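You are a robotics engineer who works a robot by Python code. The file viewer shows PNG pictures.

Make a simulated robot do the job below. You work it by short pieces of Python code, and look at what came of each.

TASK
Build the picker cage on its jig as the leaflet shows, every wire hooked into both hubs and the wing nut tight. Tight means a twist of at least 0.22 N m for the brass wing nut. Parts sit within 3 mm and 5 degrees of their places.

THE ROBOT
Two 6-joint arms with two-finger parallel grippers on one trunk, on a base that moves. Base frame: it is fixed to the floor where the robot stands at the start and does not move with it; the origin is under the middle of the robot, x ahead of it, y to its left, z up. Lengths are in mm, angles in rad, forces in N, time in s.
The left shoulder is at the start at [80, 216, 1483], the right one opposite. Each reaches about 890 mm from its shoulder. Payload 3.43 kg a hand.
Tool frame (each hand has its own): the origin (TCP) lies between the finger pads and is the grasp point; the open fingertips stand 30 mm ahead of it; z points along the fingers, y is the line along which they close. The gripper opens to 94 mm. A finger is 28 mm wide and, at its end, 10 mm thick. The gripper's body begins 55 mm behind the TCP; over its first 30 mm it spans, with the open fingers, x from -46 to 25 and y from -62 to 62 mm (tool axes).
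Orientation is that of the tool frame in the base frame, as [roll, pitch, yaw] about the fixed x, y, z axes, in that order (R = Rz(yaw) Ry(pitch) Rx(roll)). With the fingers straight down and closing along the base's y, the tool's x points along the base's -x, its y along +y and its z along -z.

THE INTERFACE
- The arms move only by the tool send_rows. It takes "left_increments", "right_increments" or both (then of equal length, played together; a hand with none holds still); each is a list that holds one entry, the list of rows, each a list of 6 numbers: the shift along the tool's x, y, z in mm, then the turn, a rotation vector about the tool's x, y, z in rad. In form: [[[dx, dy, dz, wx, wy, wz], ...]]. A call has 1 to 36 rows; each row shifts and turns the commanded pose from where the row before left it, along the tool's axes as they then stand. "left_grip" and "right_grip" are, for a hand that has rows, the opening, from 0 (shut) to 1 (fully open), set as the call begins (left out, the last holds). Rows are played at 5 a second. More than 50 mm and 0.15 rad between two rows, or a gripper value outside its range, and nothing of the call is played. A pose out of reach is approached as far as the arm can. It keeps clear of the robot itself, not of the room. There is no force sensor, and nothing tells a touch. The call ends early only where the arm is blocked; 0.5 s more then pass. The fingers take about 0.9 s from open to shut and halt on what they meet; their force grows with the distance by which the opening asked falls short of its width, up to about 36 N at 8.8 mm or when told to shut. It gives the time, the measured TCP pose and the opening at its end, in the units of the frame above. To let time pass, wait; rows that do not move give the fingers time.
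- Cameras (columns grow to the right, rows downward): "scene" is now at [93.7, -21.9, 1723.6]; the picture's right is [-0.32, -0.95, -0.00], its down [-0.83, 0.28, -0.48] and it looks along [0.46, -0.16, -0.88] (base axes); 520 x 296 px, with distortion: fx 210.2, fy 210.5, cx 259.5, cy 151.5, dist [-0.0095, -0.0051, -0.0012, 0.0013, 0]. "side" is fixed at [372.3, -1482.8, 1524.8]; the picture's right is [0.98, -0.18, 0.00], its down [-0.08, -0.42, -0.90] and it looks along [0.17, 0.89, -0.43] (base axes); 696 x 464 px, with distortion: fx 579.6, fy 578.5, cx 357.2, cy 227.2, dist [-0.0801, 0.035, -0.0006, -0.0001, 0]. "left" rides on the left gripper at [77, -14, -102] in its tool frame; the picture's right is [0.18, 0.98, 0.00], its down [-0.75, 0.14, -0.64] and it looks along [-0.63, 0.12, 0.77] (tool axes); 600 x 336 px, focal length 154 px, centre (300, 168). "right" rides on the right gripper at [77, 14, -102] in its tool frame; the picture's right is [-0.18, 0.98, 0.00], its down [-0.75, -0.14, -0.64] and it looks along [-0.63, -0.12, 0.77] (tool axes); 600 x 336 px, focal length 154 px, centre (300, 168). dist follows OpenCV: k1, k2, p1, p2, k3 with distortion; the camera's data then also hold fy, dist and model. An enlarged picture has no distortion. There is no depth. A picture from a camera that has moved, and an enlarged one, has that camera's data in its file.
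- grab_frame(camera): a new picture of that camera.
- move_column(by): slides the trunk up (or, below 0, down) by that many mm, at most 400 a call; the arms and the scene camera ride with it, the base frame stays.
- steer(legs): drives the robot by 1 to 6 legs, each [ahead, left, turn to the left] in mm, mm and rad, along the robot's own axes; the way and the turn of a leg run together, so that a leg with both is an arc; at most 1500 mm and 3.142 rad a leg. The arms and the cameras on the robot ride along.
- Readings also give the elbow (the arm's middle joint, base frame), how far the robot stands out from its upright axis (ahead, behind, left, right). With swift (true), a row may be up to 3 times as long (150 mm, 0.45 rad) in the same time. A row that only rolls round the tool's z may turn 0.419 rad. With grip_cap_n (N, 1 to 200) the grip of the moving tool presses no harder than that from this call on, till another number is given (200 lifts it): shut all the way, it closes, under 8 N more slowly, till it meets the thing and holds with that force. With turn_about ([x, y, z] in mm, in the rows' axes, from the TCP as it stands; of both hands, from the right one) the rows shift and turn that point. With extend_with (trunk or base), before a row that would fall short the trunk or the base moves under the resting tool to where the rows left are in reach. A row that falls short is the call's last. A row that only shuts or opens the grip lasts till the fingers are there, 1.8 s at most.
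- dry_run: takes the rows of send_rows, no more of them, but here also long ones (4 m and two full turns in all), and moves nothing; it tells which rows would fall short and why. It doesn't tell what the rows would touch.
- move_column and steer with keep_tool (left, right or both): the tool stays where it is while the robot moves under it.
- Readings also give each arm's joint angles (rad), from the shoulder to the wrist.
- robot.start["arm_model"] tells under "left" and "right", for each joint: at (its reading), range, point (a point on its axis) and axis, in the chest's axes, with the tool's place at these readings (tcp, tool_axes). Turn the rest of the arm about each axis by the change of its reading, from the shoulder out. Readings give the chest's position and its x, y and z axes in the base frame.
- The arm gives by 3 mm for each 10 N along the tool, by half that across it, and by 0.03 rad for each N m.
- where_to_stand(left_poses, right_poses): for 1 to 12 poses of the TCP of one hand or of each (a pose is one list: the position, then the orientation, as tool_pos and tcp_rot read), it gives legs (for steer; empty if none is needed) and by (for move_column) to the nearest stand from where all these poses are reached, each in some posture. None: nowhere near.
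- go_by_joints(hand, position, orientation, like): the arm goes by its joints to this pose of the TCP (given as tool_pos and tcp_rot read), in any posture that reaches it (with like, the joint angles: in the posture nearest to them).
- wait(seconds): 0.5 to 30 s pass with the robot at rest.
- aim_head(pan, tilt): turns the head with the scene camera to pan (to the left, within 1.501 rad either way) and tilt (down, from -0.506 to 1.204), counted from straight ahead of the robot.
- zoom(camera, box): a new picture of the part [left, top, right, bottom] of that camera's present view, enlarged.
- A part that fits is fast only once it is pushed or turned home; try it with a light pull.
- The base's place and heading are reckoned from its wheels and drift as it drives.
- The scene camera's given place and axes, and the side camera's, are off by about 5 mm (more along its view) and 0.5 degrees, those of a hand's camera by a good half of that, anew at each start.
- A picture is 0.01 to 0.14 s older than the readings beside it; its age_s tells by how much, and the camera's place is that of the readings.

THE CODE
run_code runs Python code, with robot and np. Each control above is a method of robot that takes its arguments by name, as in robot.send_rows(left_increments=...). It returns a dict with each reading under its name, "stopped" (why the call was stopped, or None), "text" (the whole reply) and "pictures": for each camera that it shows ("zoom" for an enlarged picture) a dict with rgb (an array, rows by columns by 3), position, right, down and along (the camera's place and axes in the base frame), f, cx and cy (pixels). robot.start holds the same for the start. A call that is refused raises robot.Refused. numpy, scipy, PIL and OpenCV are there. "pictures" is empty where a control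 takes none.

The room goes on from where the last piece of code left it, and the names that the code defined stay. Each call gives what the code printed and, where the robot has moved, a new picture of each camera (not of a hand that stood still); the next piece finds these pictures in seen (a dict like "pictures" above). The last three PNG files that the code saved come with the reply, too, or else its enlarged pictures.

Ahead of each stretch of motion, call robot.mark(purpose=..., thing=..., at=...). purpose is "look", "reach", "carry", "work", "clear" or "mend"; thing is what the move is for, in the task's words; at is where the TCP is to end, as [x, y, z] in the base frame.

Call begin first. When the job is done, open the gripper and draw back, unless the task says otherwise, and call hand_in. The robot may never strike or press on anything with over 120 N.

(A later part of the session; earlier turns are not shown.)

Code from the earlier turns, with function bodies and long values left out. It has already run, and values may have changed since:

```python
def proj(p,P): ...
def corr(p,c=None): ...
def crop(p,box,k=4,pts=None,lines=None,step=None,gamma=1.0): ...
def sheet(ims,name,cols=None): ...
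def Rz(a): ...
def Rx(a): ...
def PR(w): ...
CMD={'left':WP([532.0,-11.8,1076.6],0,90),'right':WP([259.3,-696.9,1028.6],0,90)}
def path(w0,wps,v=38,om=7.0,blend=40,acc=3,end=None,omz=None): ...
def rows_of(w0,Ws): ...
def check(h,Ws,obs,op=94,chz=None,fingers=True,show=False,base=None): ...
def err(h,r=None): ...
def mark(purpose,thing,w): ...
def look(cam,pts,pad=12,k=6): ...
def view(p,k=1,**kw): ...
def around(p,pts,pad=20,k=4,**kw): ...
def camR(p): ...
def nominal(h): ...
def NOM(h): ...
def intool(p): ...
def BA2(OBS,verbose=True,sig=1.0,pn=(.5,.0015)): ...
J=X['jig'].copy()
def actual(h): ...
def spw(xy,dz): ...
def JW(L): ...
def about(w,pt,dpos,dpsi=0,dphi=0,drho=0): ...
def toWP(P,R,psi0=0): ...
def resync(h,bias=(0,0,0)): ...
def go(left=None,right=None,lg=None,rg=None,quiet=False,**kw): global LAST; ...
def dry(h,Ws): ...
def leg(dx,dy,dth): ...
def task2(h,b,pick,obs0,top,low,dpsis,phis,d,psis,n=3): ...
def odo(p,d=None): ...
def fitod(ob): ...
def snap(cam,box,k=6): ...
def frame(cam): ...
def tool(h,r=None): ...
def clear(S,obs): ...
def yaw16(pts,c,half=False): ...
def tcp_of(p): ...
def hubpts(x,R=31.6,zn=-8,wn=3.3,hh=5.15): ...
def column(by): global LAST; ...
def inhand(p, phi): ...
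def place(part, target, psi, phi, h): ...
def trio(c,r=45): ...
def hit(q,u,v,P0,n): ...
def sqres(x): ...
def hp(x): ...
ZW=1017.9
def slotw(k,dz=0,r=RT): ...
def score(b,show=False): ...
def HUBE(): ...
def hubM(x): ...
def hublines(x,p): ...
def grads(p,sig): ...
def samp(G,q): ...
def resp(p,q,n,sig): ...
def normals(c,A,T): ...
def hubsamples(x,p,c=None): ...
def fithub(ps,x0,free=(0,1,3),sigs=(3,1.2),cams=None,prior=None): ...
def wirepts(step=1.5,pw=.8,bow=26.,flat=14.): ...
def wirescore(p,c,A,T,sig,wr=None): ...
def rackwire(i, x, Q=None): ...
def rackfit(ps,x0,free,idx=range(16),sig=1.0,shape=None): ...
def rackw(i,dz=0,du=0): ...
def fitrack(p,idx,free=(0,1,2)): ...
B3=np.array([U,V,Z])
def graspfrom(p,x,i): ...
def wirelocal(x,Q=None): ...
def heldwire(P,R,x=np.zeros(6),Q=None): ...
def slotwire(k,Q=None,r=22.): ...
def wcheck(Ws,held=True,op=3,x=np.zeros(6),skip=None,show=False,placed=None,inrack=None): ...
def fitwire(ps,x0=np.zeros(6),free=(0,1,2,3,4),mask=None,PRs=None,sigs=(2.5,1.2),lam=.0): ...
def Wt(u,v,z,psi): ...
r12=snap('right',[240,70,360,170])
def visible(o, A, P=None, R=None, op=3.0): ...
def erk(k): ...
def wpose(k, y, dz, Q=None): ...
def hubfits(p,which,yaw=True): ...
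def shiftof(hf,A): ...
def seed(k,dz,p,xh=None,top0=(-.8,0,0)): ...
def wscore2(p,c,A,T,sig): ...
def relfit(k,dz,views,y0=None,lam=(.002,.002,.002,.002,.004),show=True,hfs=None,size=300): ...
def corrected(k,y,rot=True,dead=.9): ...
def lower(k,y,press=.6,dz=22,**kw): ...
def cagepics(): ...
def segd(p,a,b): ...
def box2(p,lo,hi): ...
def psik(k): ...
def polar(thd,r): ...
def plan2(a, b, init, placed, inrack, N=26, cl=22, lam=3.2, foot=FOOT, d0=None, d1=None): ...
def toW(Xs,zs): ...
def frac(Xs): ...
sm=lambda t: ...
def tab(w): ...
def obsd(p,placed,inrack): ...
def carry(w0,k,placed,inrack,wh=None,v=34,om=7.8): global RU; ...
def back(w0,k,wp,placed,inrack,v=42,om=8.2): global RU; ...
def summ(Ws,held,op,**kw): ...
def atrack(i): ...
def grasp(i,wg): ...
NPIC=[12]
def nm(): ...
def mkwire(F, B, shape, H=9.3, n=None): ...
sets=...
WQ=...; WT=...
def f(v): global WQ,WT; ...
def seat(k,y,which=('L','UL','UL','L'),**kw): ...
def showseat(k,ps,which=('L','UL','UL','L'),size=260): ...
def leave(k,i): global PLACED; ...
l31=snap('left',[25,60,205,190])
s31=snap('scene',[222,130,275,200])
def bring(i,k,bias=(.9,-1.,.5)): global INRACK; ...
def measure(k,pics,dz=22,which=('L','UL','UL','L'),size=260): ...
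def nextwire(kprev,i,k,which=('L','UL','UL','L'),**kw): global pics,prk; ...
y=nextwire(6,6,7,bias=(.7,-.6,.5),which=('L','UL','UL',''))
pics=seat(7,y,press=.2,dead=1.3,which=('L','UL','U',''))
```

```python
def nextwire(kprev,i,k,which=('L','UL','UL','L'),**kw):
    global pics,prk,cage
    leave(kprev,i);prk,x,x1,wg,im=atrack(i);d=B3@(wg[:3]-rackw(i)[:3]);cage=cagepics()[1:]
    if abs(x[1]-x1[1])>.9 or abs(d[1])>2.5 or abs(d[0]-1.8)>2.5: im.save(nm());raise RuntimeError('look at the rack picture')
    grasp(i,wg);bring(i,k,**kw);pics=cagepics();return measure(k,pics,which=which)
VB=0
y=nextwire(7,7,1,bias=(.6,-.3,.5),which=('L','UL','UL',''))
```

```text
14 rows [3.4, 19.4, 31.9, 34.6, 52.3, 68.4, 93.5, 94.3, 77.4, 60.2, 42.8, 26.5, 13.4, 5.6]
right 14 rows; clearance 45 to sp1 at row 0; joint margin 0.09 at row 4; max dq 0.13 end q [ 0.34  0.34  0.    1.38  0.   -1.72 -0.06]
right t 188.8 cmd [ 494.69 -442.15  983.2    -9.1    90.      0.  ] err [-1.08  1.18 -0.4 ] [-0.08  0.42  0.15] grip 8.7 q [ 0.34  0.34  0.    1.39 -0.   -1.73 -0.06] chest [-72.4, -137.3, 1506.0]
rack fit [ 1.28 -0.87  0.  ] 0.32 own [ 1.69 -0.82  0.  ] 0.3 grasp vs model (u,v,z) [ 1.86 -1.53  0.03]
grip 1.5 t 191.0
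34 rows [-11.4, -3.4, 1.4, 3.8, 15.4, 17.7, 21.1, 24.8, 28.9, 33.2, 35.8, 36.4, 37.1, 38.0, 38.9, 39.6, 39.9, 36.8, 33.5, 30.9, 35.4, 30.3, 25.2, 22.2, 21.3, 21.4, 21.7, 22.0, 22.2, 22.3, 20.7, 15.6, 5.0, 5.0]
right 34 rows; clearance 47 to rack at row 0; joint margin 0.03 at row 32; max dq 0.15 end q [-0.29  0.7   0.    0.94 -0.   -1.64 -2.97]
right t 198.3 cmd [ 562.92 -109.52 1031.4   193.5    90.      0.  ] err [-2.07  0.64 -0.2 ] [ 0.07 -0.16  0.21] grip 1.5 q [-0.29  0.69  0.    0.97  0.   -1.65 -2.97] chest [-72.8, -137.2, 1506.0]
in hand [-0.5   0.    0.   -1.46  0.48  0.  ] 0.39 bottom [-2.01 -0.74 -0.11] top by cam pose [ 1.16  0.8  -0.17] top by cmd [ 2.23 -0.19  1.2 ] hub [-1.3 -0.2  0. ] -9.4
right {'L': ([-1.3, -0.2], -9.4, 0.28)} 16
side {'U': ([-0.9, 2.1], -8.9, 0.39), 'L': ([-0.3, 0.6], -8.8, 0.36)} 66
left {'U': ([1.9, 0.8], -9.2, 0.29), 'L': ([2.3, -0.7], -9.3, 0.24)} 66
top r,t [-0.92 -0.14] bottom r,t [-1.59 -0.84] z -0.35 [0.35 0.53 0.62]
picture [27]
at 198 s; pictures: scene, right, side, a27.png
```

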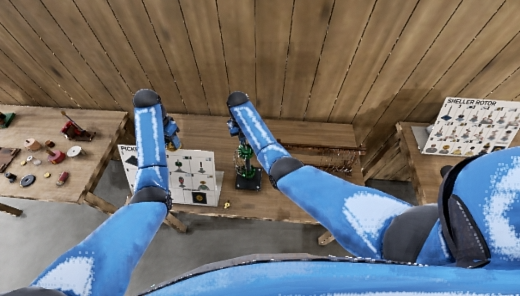

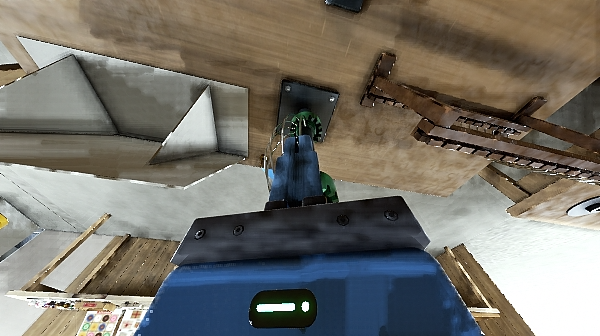

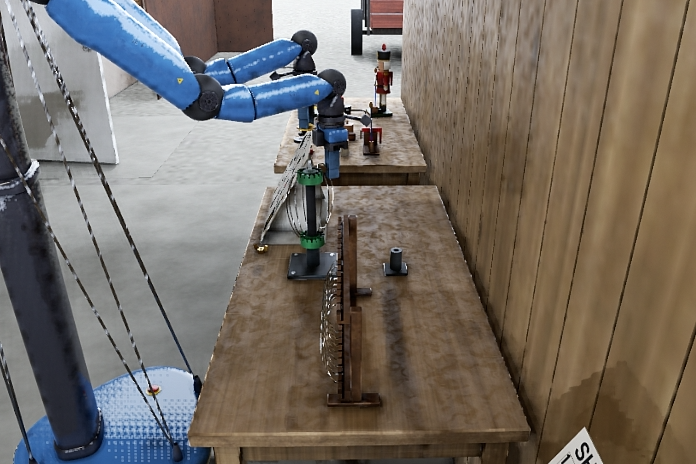

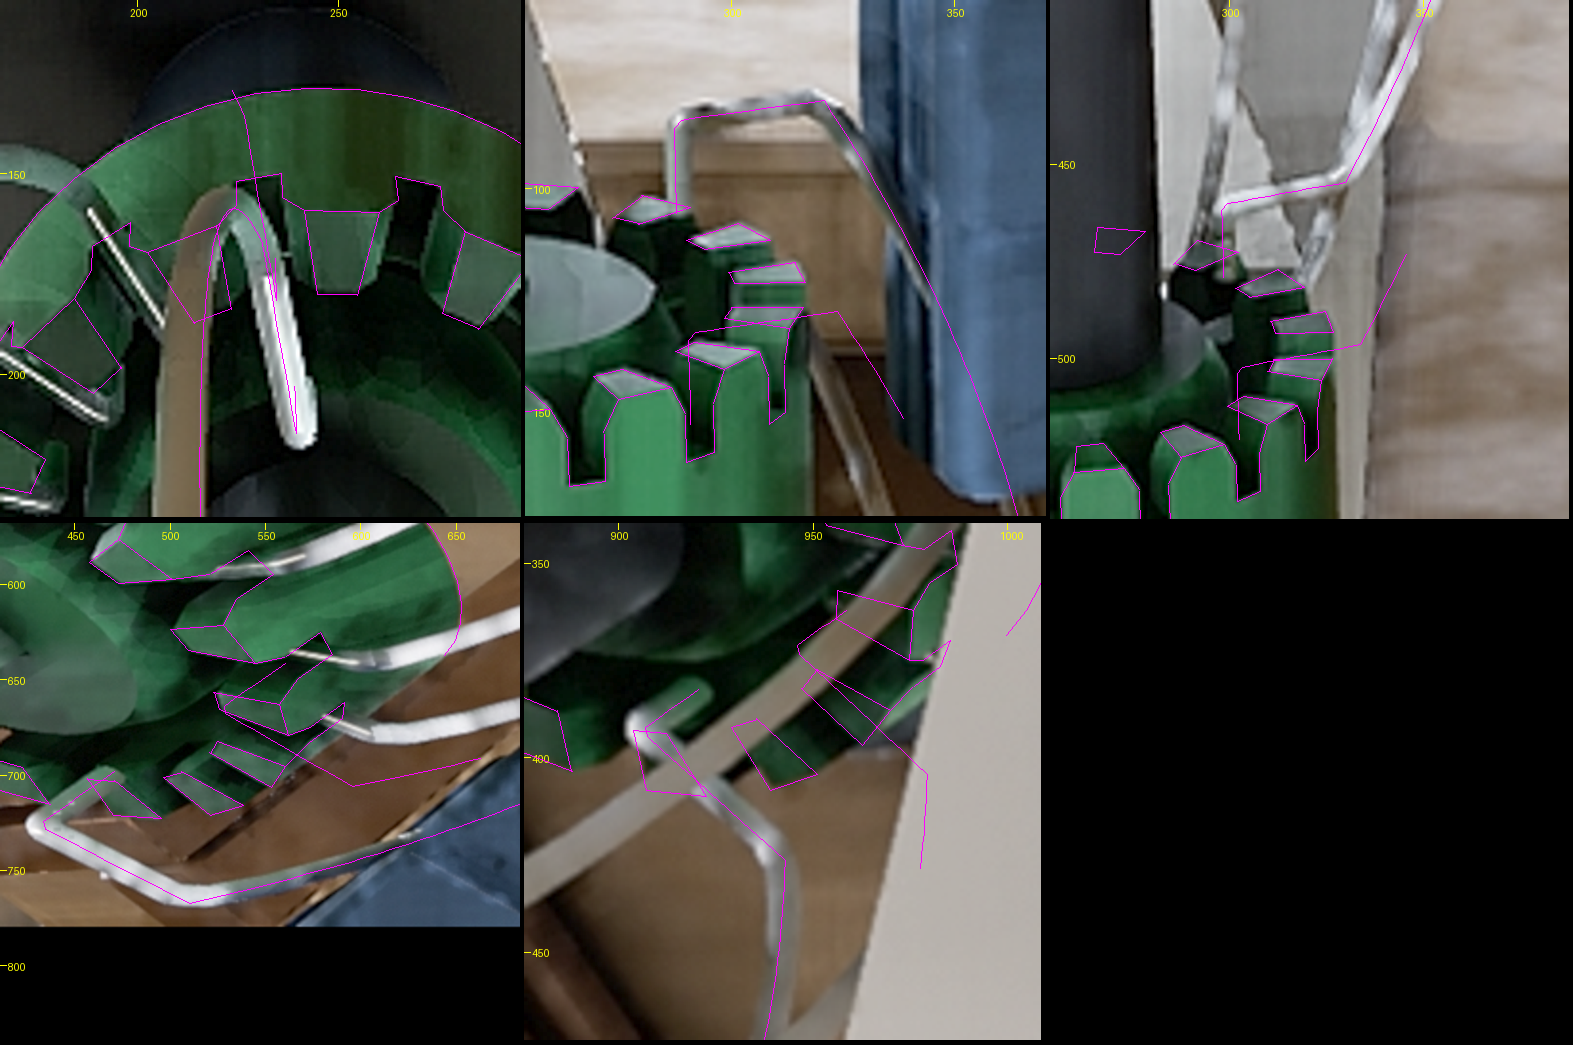

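```python
pics=seat(1,y,press=.2,dead=1.3,which=('L','U','U',''))
```

```text
right t 200.2 cmd [ 564.02 -108.75 1009.55  193.5    90.      0.  ] err [ 0.72 -0.05 -0.35] [ 0.05 -0.05  0.16] grip 1.5 q [-0.29  0.7   0.    0.87  0.   -1.57 -2.97] chest [-72.8, -137.4, 1506.0]
right {'L': ([0.7, -0.5], -9.3)}; side {'U': ([-0.4, 2.1], -9.0)}; left {'U': ([2.3, 0.6], -9.3)}; picture [28]
at 200 s; pictures: scene, right, side, a28.png
```

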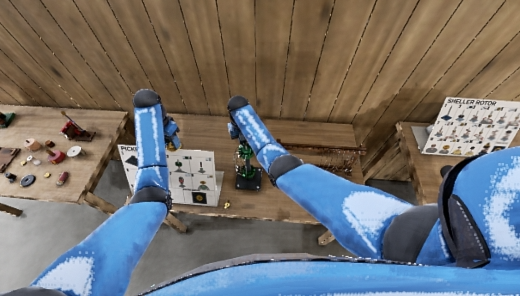

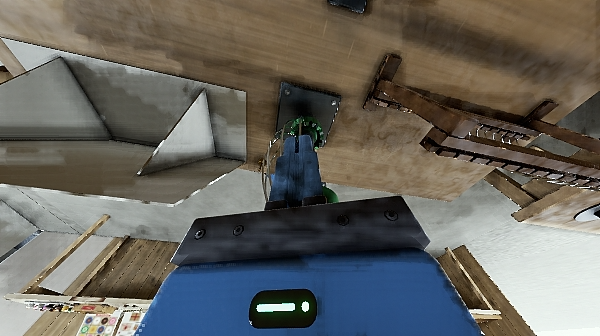

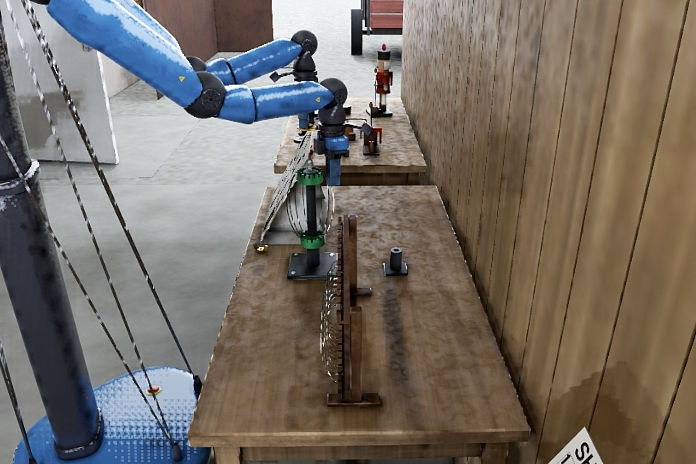

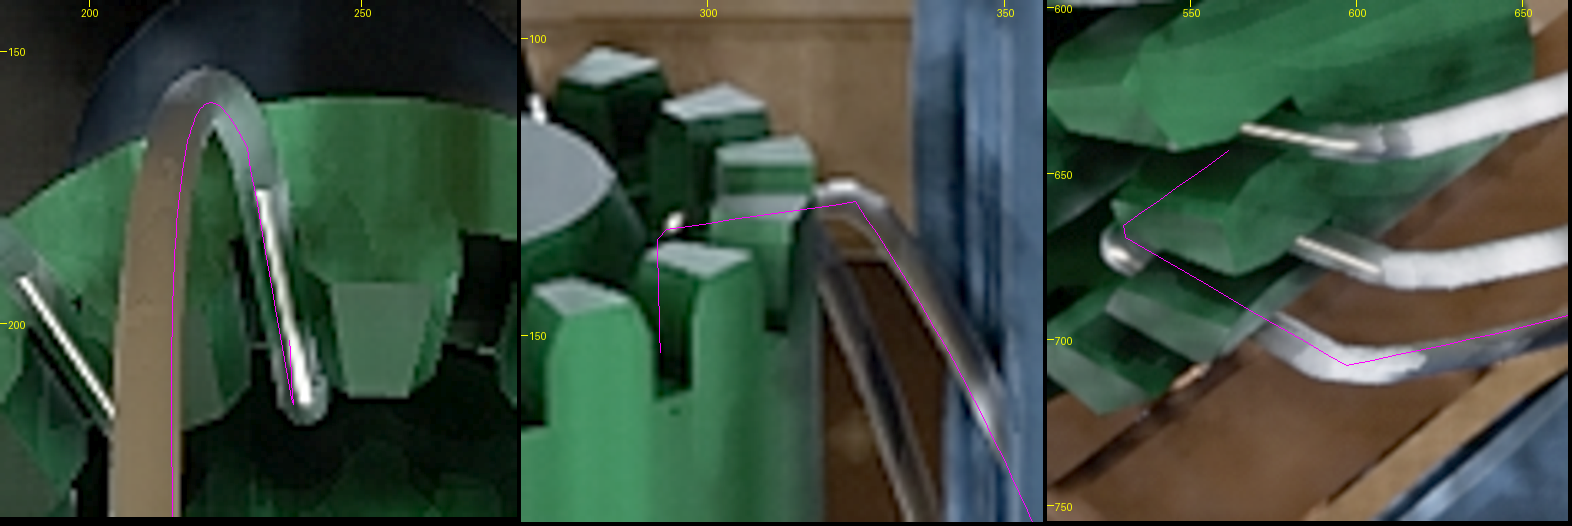

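```python
def wirey(k,yaw,t=0):
    B=erk(k);Rm=Rz(np.radians(yaw));pv=np.array([6.,0,0]);L=(WQ-pv)@Rm.T+pv+[0,t,0]
    return np.array([J[0],J[1],ZW])+B[0]*22+L@B,WT@Rm.T@B
def yaws(views,ks,show=True,P=None,R=None):
    V_=[(p,corr(p),hubfits(p,wh)) for p,wh in views];out={};L={i:[] for i in range(len(V_))}
    for k in ks:
        A,T=wirey(k,0);ms=[]
        for p,c,hf in V_:
            m=visible(c['position'],A,P,R);q=proj(c,A);m&=(q>4).all(1)&(q[:,0]<p['rgb'].shape[1]-5)&(q[:,1]<p['rgb'].shape[0]-5)&(WQ[:,0]>22);ms.append(m)
        g=np.arange(-8,8.1,.25);S=[]
        for a in g:
            A,T=wirey(k,a);S.append(sum(wscore2(p,c,(A+shiftof(hf,A))[m],T[m],1.3).sum()/100 for (p,c,hf),m in zip(V_,ms) if m.any()))
        out[k]=(float(g[np.argmax(S)]),round(float(max(S)),2));A,T=wirey(k,out[k][0])
        for i,(p,c,hf) in enumerate(V_): L[i].append(A+shiftof(hf,A))
    print(out);return [view(p,1 if p['cam']=='left' else 2,lines=L[i],gamma=.8) for i,(p,c,hf) in enumerate(V_)]
ims=yaws([(cage[1],'UL'),(cage[2],'UL')],range(2,9));sheet(ims,nm());print(NPIC)
```

```text
{2: (-4.0, 0.26), 3: (-1.75, 0.3), 4: (-1.25, 0.42), 5: (0.25, 0.5), 6: (1.25, 0.31), 7: (-1.0, 0.35), 8: (3.25, 0.37)}
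[29]
at 200 s; pictures: none, as the robot has not moved
```

View /workdir/runs/start0/a29.png

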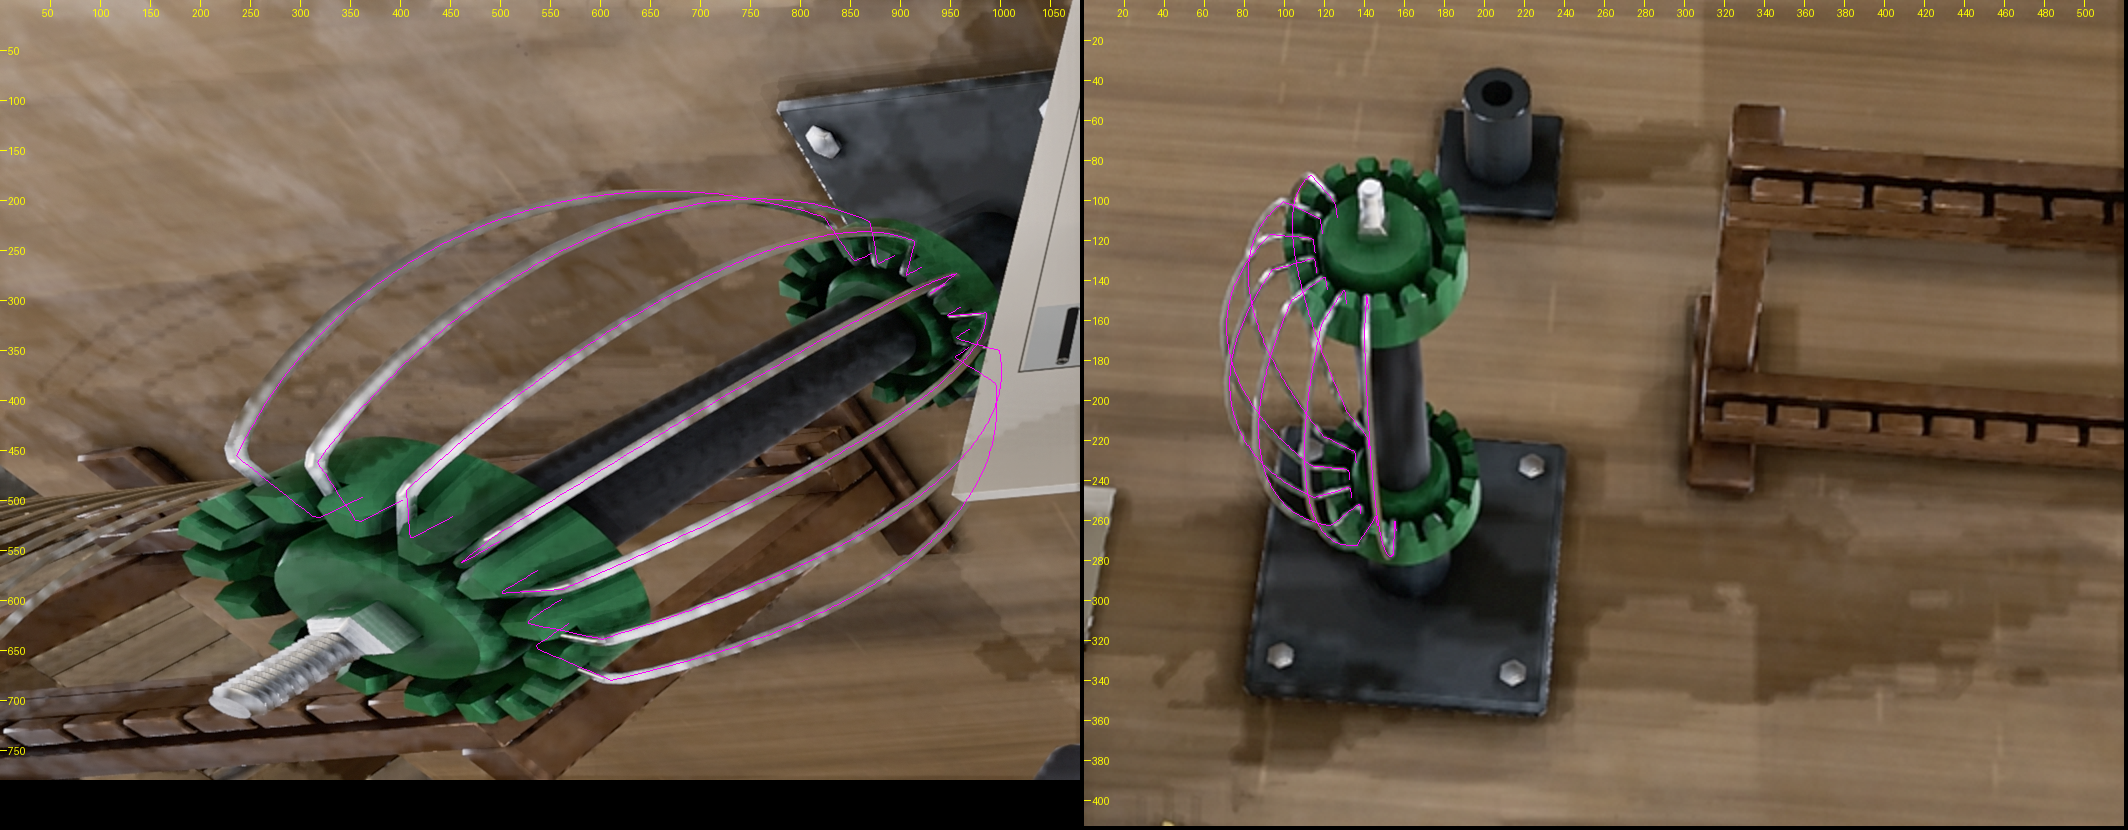

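```python
for nme,vw,ks in (('scene early',[(s31,'UL')],[8,2]),('scene now',[(cage[2],'UL')],range(2,9)),('left early',[(l31,'UL')],[8,2]),('left now',[(cage[1],'UL')],range(2,9)),('side now',[(cage[0],'L')],range(2,9))):
    print(nme,end=' ');yaws(vw,ks)
sheet([crop(s31,[60,60,220,300],4,gamma=.8,lines=[wirey(8,0)[0]+shiftof(hubfits(s31,'UL'),wirey(8,0)[0])]),crop(cage[2],[60,60,220,300],4,gamma=.8,lines=[wirey(8,0)[0]+shiftof(hubfits(cage[2],'UL'),wirey(8,0)[0])])],nm());print(NPIC)
```

```text
scene early {8: (-0.25, 0.25), 2: (-2.0, 0.1)}
scene now {2: (0.5, 0.07), 3: (0.0, 0.12), 4: (4.0, 0.11), 5: (3.25, 0.12), 6: (-4.5, 0.16), 7: (-1.25, 0.25), 8: (3.0, 0.25)}
left early {8: (4.75, 0.14), 2: (-7.0, 0.19)}
left now {2: (-4.0, 0.2), 3: (-2.0, 0.19), 4: (-1.25, 0.34), 5: (0.25, 0.39), 6: (1.0, 0.23), 7: (1.25, 0.16), 8: (8.0, 0.14)}
side now {2: (6.75, 0.04), 3: (5.5, 0.04), 4: (-8.0, 0.0), 5: (0.75, 0.18), 6: (2.0, 0.21), 7: (1.75, 0.24), 8: (1.0, 0.22)}
[30]
at 200 s; pictures: a30.png
```

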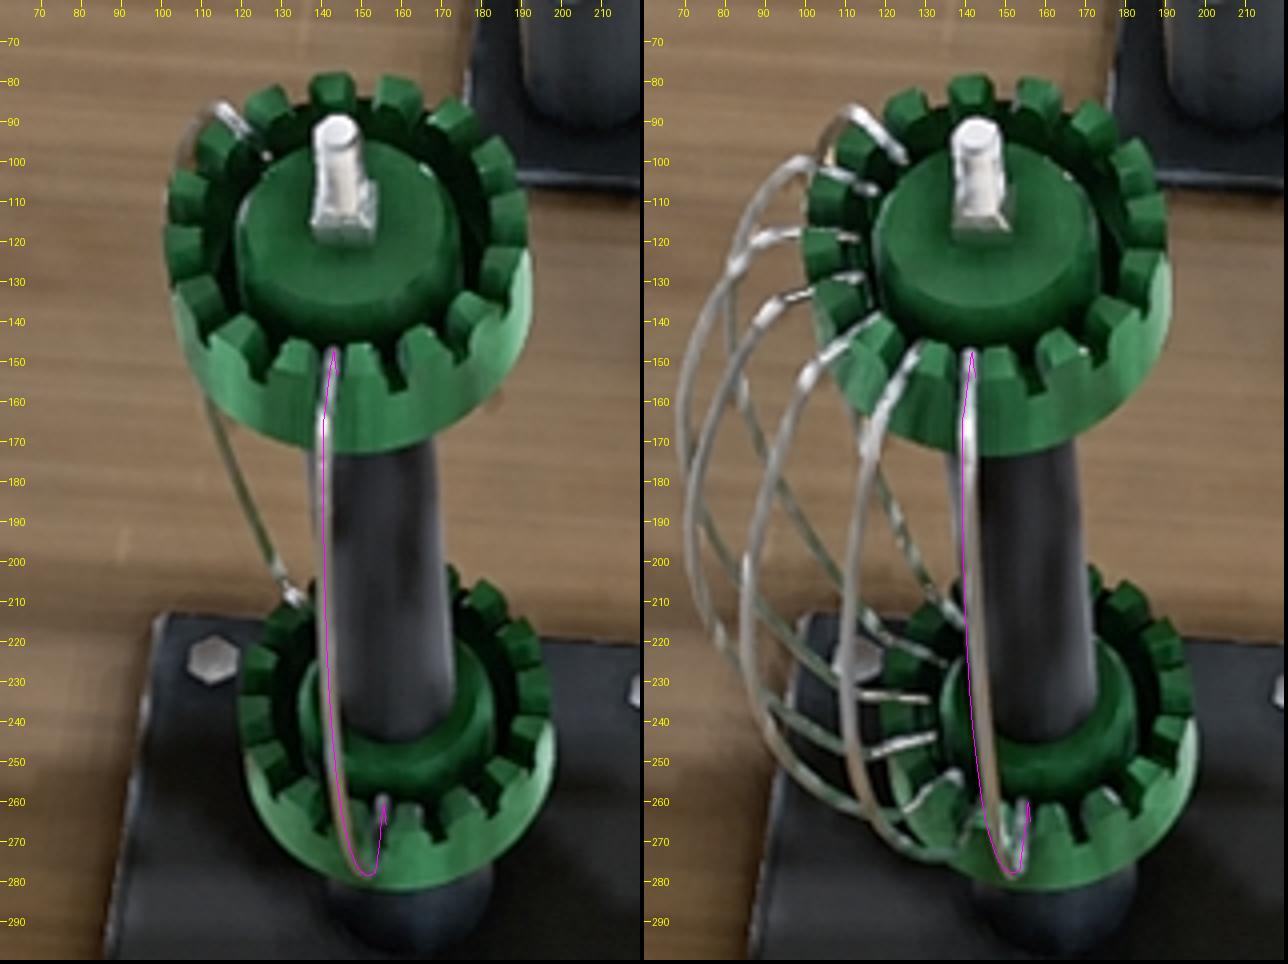

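```python
def grasp(i,wg):
    d=B3@(wg[:3]-rackw(i)[:3]);d=np.array([.3+np.clip(d[0]-1.8,-.6,.6),.6*d[1]+.4*(-.5),0]);w=rackw(i);w[:3]+=d@B3
    w0=CMD['right'];Ws=[]
    for f_,g_ in ((.6,.12),(1,.38),(1,.66),(1,.89),(1,1)):
        q=w0+(w-w0)*f_;q[2]=w0[2]+(w[2]-w0[2])*g_;Ws.append(q)
    mark('reach','wire',w);go(right=Ws,quiet=True);r=go(right=[w],rg=0,quiet=True);print('grip',r['right_grip_width'],'t',r['time'])
    if not .7<r['right_grip_width']<3.2: raise RuntimeError('no wire?')
VB=-.5;CAGES=[cage]
y=nextwire(1,8,0,bias=(1.4,0,.5),which=('L','UL','UL',''));CAGES.append(cage)
```

```text
29 rows [4.6, 18.8, 22.6, 26.3, 28.5, 29.2, 31.7, 35.7, 35.8, 38.7, 44.8, 43.0, 35.9, 36.8, 40.4, 43.7, 43.6, 43.0, 42.2, 41.2, 40.0, 38.8, 37.3, 35.4, 33.0, 27.7, 22.9, 13.8, 5.3]
right 29 rows; clearance 46 to sp1 at row 0; joint margin 0.03 at row 0; max dq 0.12 end q [ 0.39  0.35  0.    1.37  0.   -1.72 -0.11]
right t 207.2 cmd [ 490.97 -465.38  983.2    -9.1    90.      0.  ] err [-1.58 -0.07  0.5 ] [ 0.18 -0.15 -0.25] grip 8.6 q [ 0.39  0.34  0.    1.38  0.   -1.72 -0.11] chest [-72.5, -137.4, 1506.0]
rack fit [ 1.25 -1.81  0.  ] 0.33 own [ 1.69 -1.83  0.  ] 0.3 grasp vs model (u,v,z) [ 1.49 -0.12  0.84]
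grip 1.4 t 209.2
31 rows [-11.4, -3.4, 1.8, 4.2, 15.6, 18.4, 22.6, 27.1, 31.7, 36.4, 37.6, 37.9, 38.5, 39.3, 40.1, 40.9, 41.3, 38.6, 35.9, 35.5, 31.0, 25.3, 22.5, 21.8, 21.9, 22.3, 22.6, 20.1, 15.8, 5.0, 5.0]
right 31 rows; clearance 47 to rack at row 0; joint margin 0.19 at row 15; max dq 0.12 end q [-0.25  0.67  0.    0.99  0.   -1.66 -2.62]
right t 215.9 cmd [ 564.65 -132.81 1031.4   171.     90.      0.  ] err [-0.61 -0.09 -0.8 ] [-0.07  0.13 -0.15] grip 1.4 q [-0.25  0.66  0.    1.01  0.   -1.67 -2.62] chest [-72.6, -137.4, 1506.0]
in hand [-0.5   0.    0.   -1.18  0.4   0.  ] 0.42 bottom [ 0.13 -1.03  0.91] top by cam pose [ 3.44 -0.35  0.86] top by cmd [2.97 0.42 1.07] hub [-0.8 -0.7  0. ] -9.2
right {'L': ([-0.8, -0.7], -9.2, 0.28)} 16
side {'U': ([-0.7, 2.1], -8.9, 0.39), 'L': ([-0.2, 0.6], -8.9, 0.36)} 66
left {'U': ([2.2, 0.7], -9.3, 0.29), 'L': ([2.5, -0.7], -9.2, 0.24)} 66
top r,t [ 0.5 -0.4] bottom r,t [ 0.12 -1.06] z -0.57 [0.37 0.54 0.67]
picture [31]
at 216 s; pictures: scene, right, side, a31.png
```

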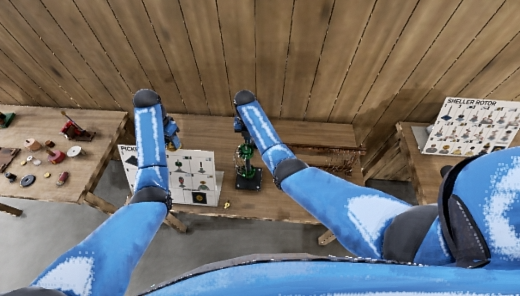

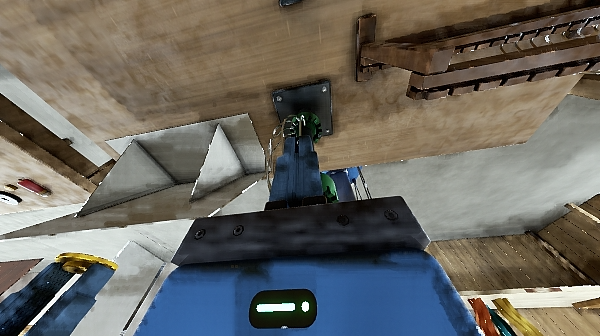

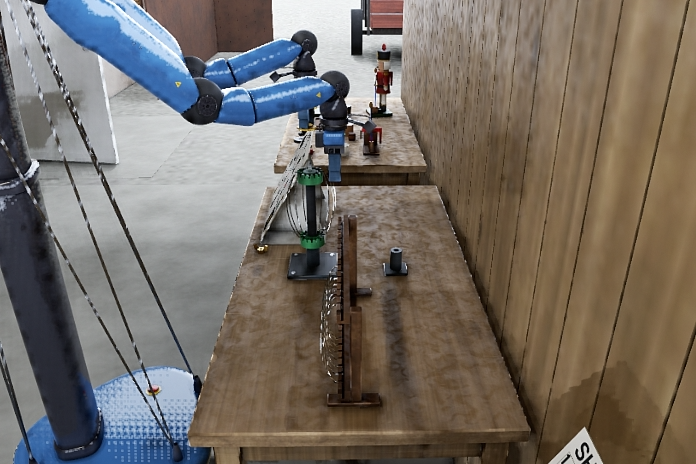

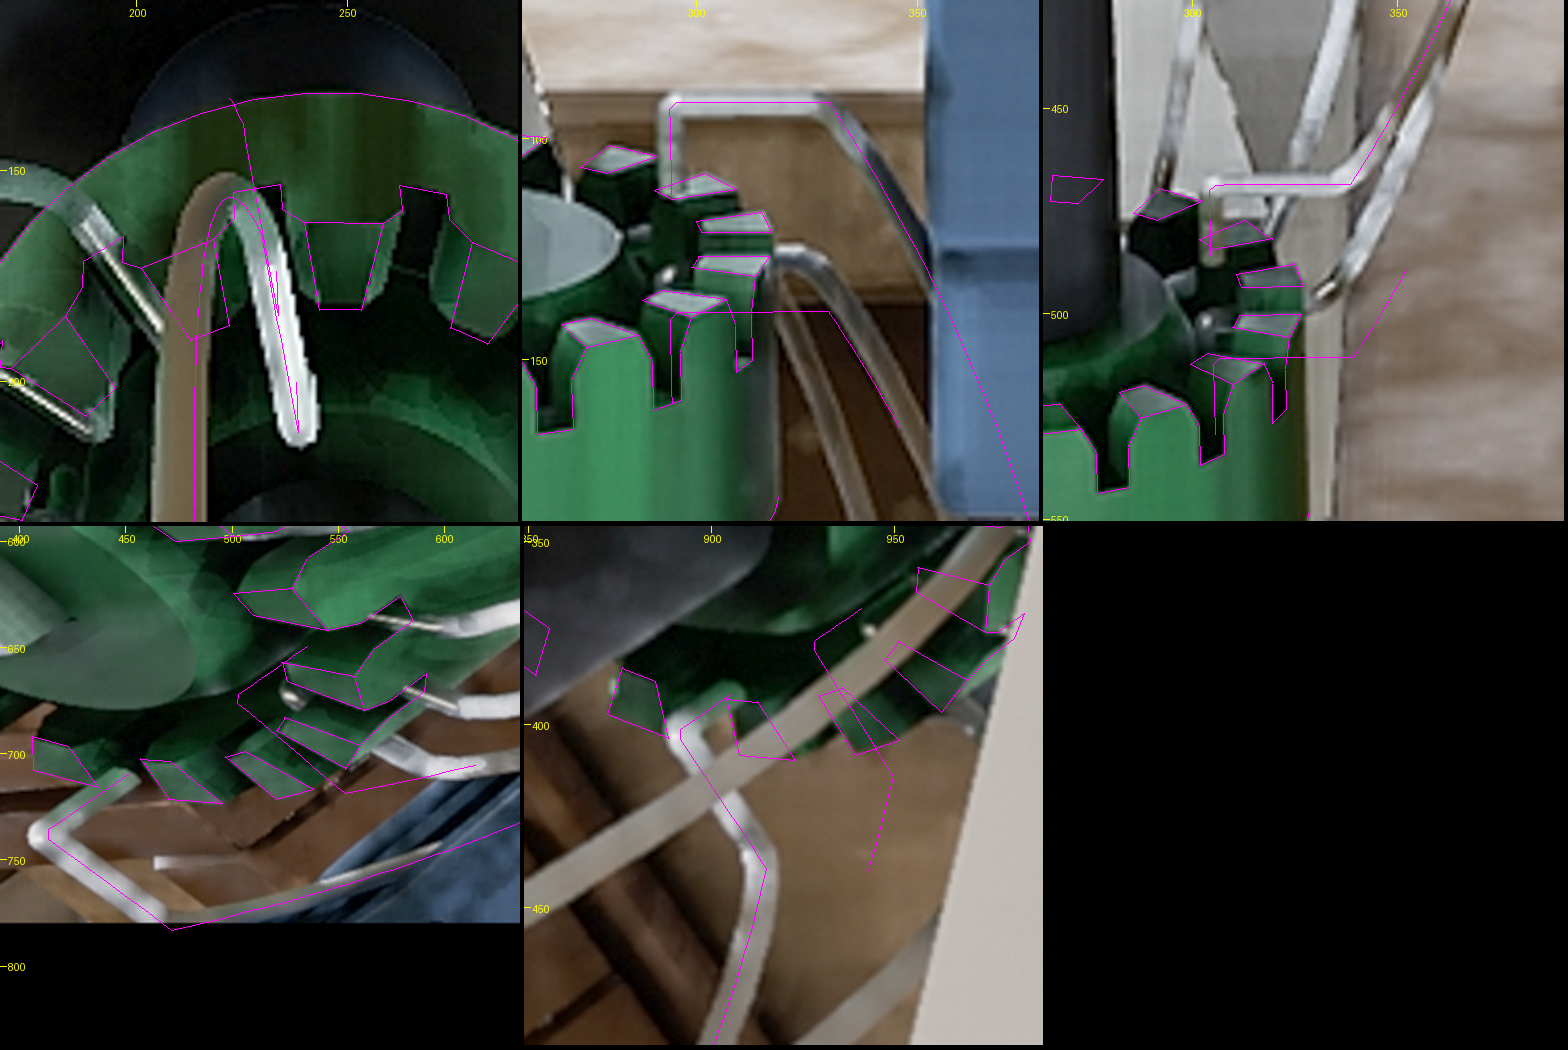

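```python
def cagepics():
    return snap('right',[265,90,345,160]),snap('side',[270,150,350,277]),snap('left',[25,60,205,200]),snap('scene',[222,130,275,200])
pics=seat(0,y,press=.2,dead=1.3,which=('L','U','U',''))
```

```text
right t 217.5 cmd [ 564.45 -132.04 1009.77  171.     90.      0.  ] err [ 0.68 -1.76  0.13] [-0.07  0.13 -0.15] grip 1.4 q [-0.25  0.67  0.    0.93  0.   -1.6  -2.61] chest [-72.6, -137.3, 1506.0]
right {'L': ([0.9, -0.5], -9.2)}; side {'U': ([0.1, 2.0], -9.1)}; left {'U': ([3.1, 0.4], -9.1)}; picture [32]
at 218 s; pictures: scene, right, side, a32.png
```

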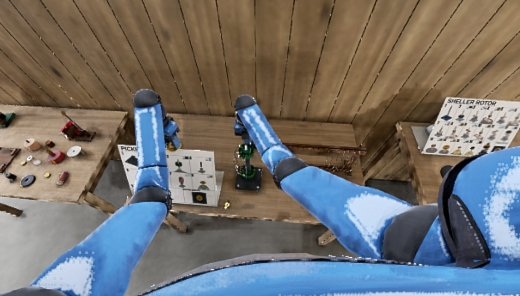

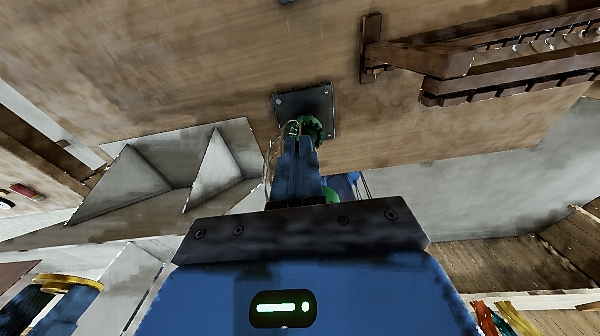

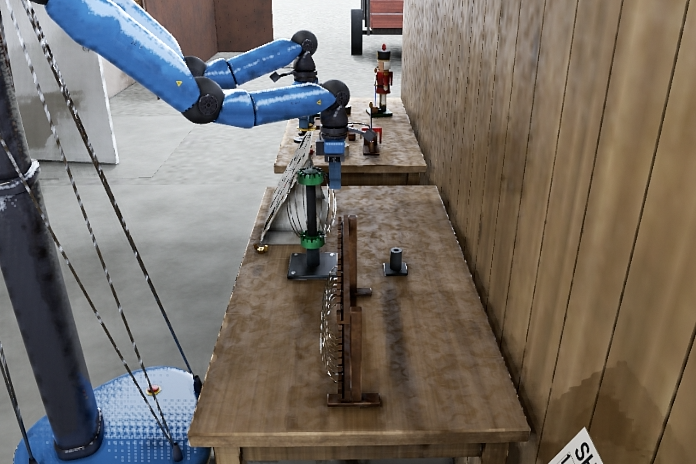

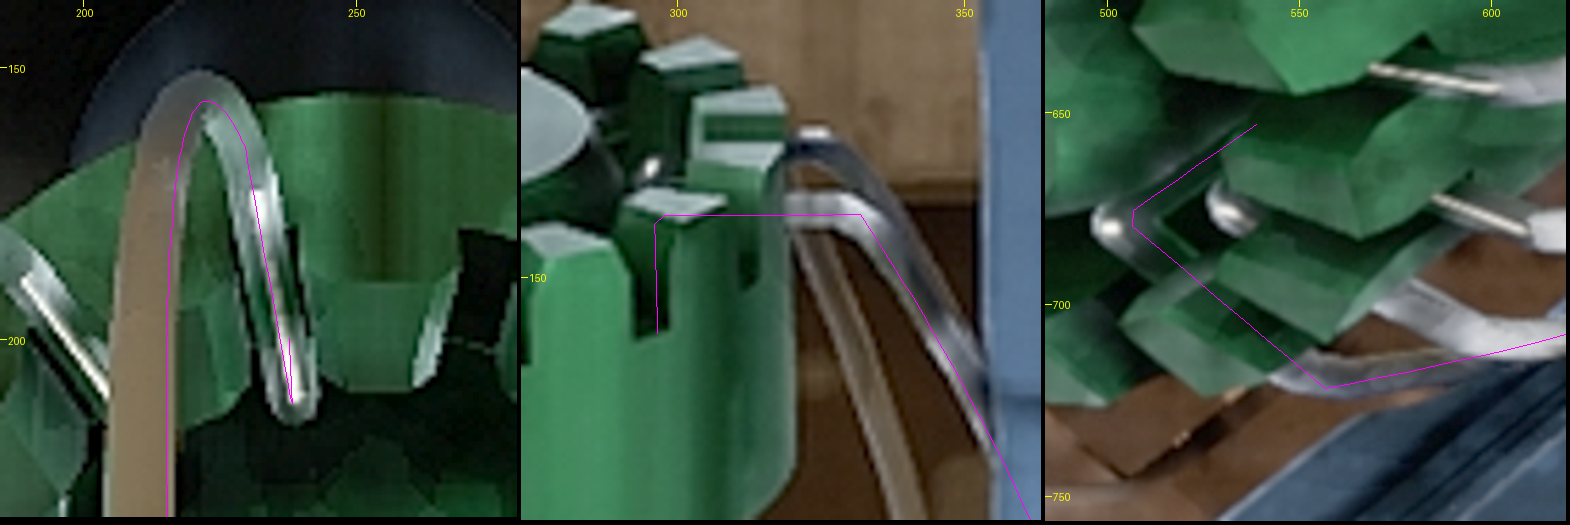

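```python
y=nextwire(0,9,15,bias=(1.1,.6,.5),which=('L','UL','U',''));CAGES.append(cage)
```

```text
26 rows [3.6, 18.4, 22.7, 27.4, 30.8, 36.5, 46.0, 45.0, 41.5, 36.3, 39.3, 43.4, 47.0, 47.1, 46.3, 45.2, 43.8, 42.3, 40.7, 38.9, 36.8, 34.0, 29.0, 23.2, 13.9, 5.3]
right 26 rows; clearance 46 to sp1 at row 0; joint margin 0.15 at row 15; max dq 0.12 end q [ 0.43  0.36  0.    1.36 -0.   -1.71 -0.16]
right t 224.2 cmd [ 487.34 -488.12  983.2    -9.1    90.      0.  ] err [-1.05  0.69  0.8 ] [-0.28 -0.07 -0.31] grip 8.9 q [ 0.43  0.35  0.    1.38 -0.   -1.72 -0.15] chest [-72.5, -137.4, 1506.0]
rack fit [ 1.28 -1.35  0.  ] 0.32 own [ 1.78 -1.3   0.  ] 0.3 grasp vs model (u,v,z) [ 2.26 -0.89 -0.39]
grip 1.7 t 226.3
28 rows [-11.4, -3.4, 1.1, 3.5, 15.5, 18.5, 23.0, 27.8, 32.8, 37.9, 38.9, 39.9, 41.2, 42.7, 44.3, 45.9, 46.9, 44.7, 41.8, 36.2, 35.8, 29.2, 24.1, 22.2, 21.2, 14.9, 5.0, 5.0]
right 28 rows; clearance 47 to rack at row 0; joint margin 0.17 at row 16; max dq 0.12 end q [-0.22  0.61  0.    1.1  -0.   -1.71 -2.25]
right t 232.4 cmd [ 556.18 -154.35 1031.4   148.5    90.      0.  ] err [-0.44 -0.6  -0.8 ] [-0.14 -0.05 -0.45] grip 1.7 q [-0.22  0.61  0.    1.11 -0.   -1.71 -2.25] chest [-72.6, -137.4, 1506.0]
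in hand [-0.5   0.    0.   -1.02  0.55  0.  ] 0.4 bottom [ 0.15 -0.23 -0.97] top by cam pose [ 3.91  2.18 -1.  ] top by cmd [2.13 1.36 0.99] hub [ 0.8 -0.   0. ] -9.4
right {'L': ([0.8, -0.0], -9.4, 0.29)} 16
side {'U': ([-0.5, 2.1], -8.9, 0.39), 'L': ([-0.2, 0.6], -9.0, 0.37)} 55
left {'U': ([2.4, 0.7], -9.2, 0.29)} 31
top r,t [0.15 0.29] bottom r,t [ 0.31 -0.36] z -1.66 [0.33 0.57 0.3 ]
picture [33]
at 232 s; pictures: scene, right, side, a33.png
```

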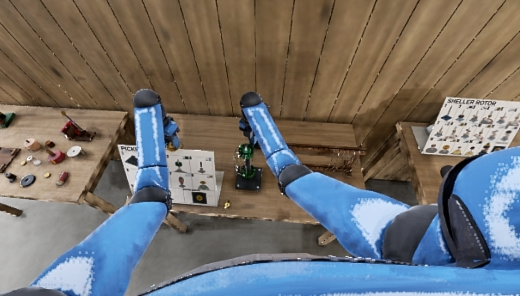

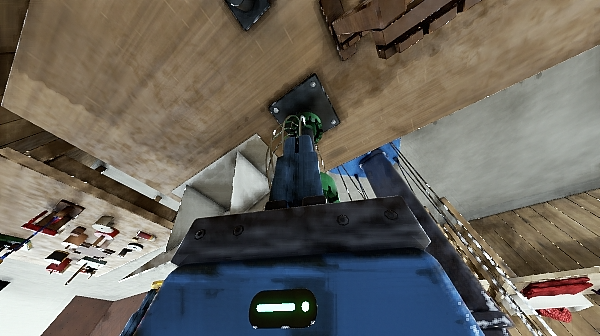

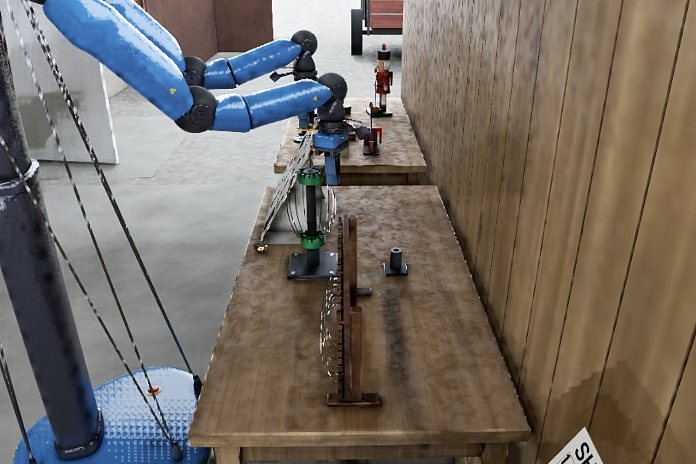

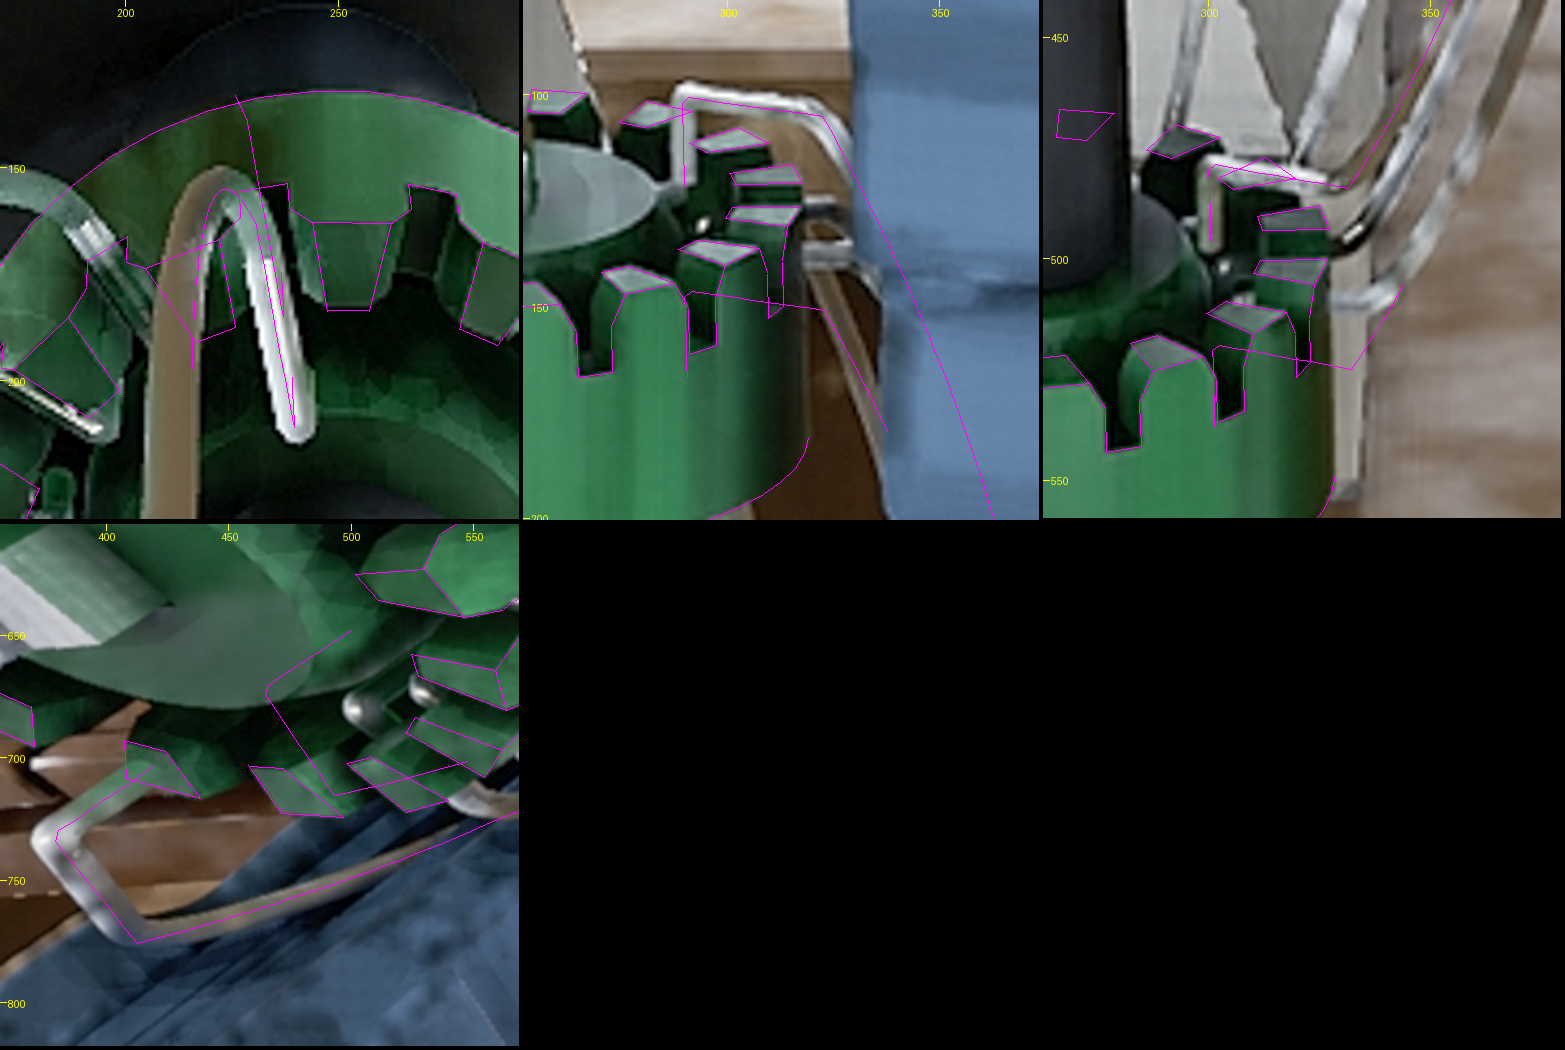

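```python
def handyaw(p,k=None):
    # turn of the held wire about its hook line, from the hand camera
    x,_=fitwire([p],np.array([-.5,0,0,-1.2,0,0]),free=(3,4));c=corr(p);P,R=tcp_of(p);A,T=heldwire(P,R,x);m1=WQ[:,2]<-160;m2=(WQ[:,2]<-75)&(WQ[:,2]>-130);lat=R[:,1];o=[]
    for m in (m1,m2):
        g=np.arange(-2,2.01,.05);o.append(g[np.argmax([wscore2(p,c,A[m]+lat*d,T[m],1.2).mean() for d in g])])
    # lateral places of bottom flat and mid bow against the line from pinch (0) to bottom
    L=(A-P)@R;yb=L[m1,1].mean()+o[0];ym=L[m2,1].mean()+o[1];Q=np.array([[28,-28.],[WQ[m1,0].mean(),WQ[m1,2].mean()],[WQ[m2,0].mean(),WQ[m2,2].mean()]])
    co=np.linalg.solve(np.c_[np.ones(3),Q],[0,yb,ym]);return -np.degrees(co[1])
print([round(handyaw(p),2) for p in (r12,sets[1][2][0],pics[0])])
def lower(k,y,press=.6,dz=22,yaw=0,**kw):
    w1=corrected(k,y,**kw);D=dz+y[4]+press;Ws=[]
    if yaw: w1=about(w1,np.array([J[0],J[1],w1[2]])+erk(k)[0]*28,0,dpsi=-yaw)
    for f_,d in ((.6,1.5),(1,4),(1,8),(1,12),(1,15.5),(1,18.5),(1,D-1),(1,D)):
        w=CMD['right']+(w1-CMD['right'])*f_;w[2]-=d+(dz-22)*min(1,d/8) if d<D-1.01 else d;Ws.append(w)
    return np.array(Ws)
yw=handyaw(pics[0]);assert 0<yw<3
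y[4]=-1.3
pics=seat(15,y,press=.2,dead=1.3,yaw=yw*.8,which=('L','U','U',''))
```

```text
[np.float64(-0.08), np.float64(-0.81), np.float64(0.59)]
right t 234.1 cmd [ 555.87 -154.44 1010.5   148.03   90.      0.  ] err [-0.24 -1.02 -0.4 ] [-0.24  0.01 -0.38] grip 1.7 q [-0.22  0.61  0.    1.04 -0.   -1.65 -2.24] chest [-72.9, -137.4, 1506.0]
right {'L': ([-0.7, -0.8], -9.3)}; side {'U': ([0.5, 1.9], -9.1)}; left {'U': ([3.2, 0.4], -9.0)}; picture [34]
at 234 s; pictures: scene, right, side, a34.png
```

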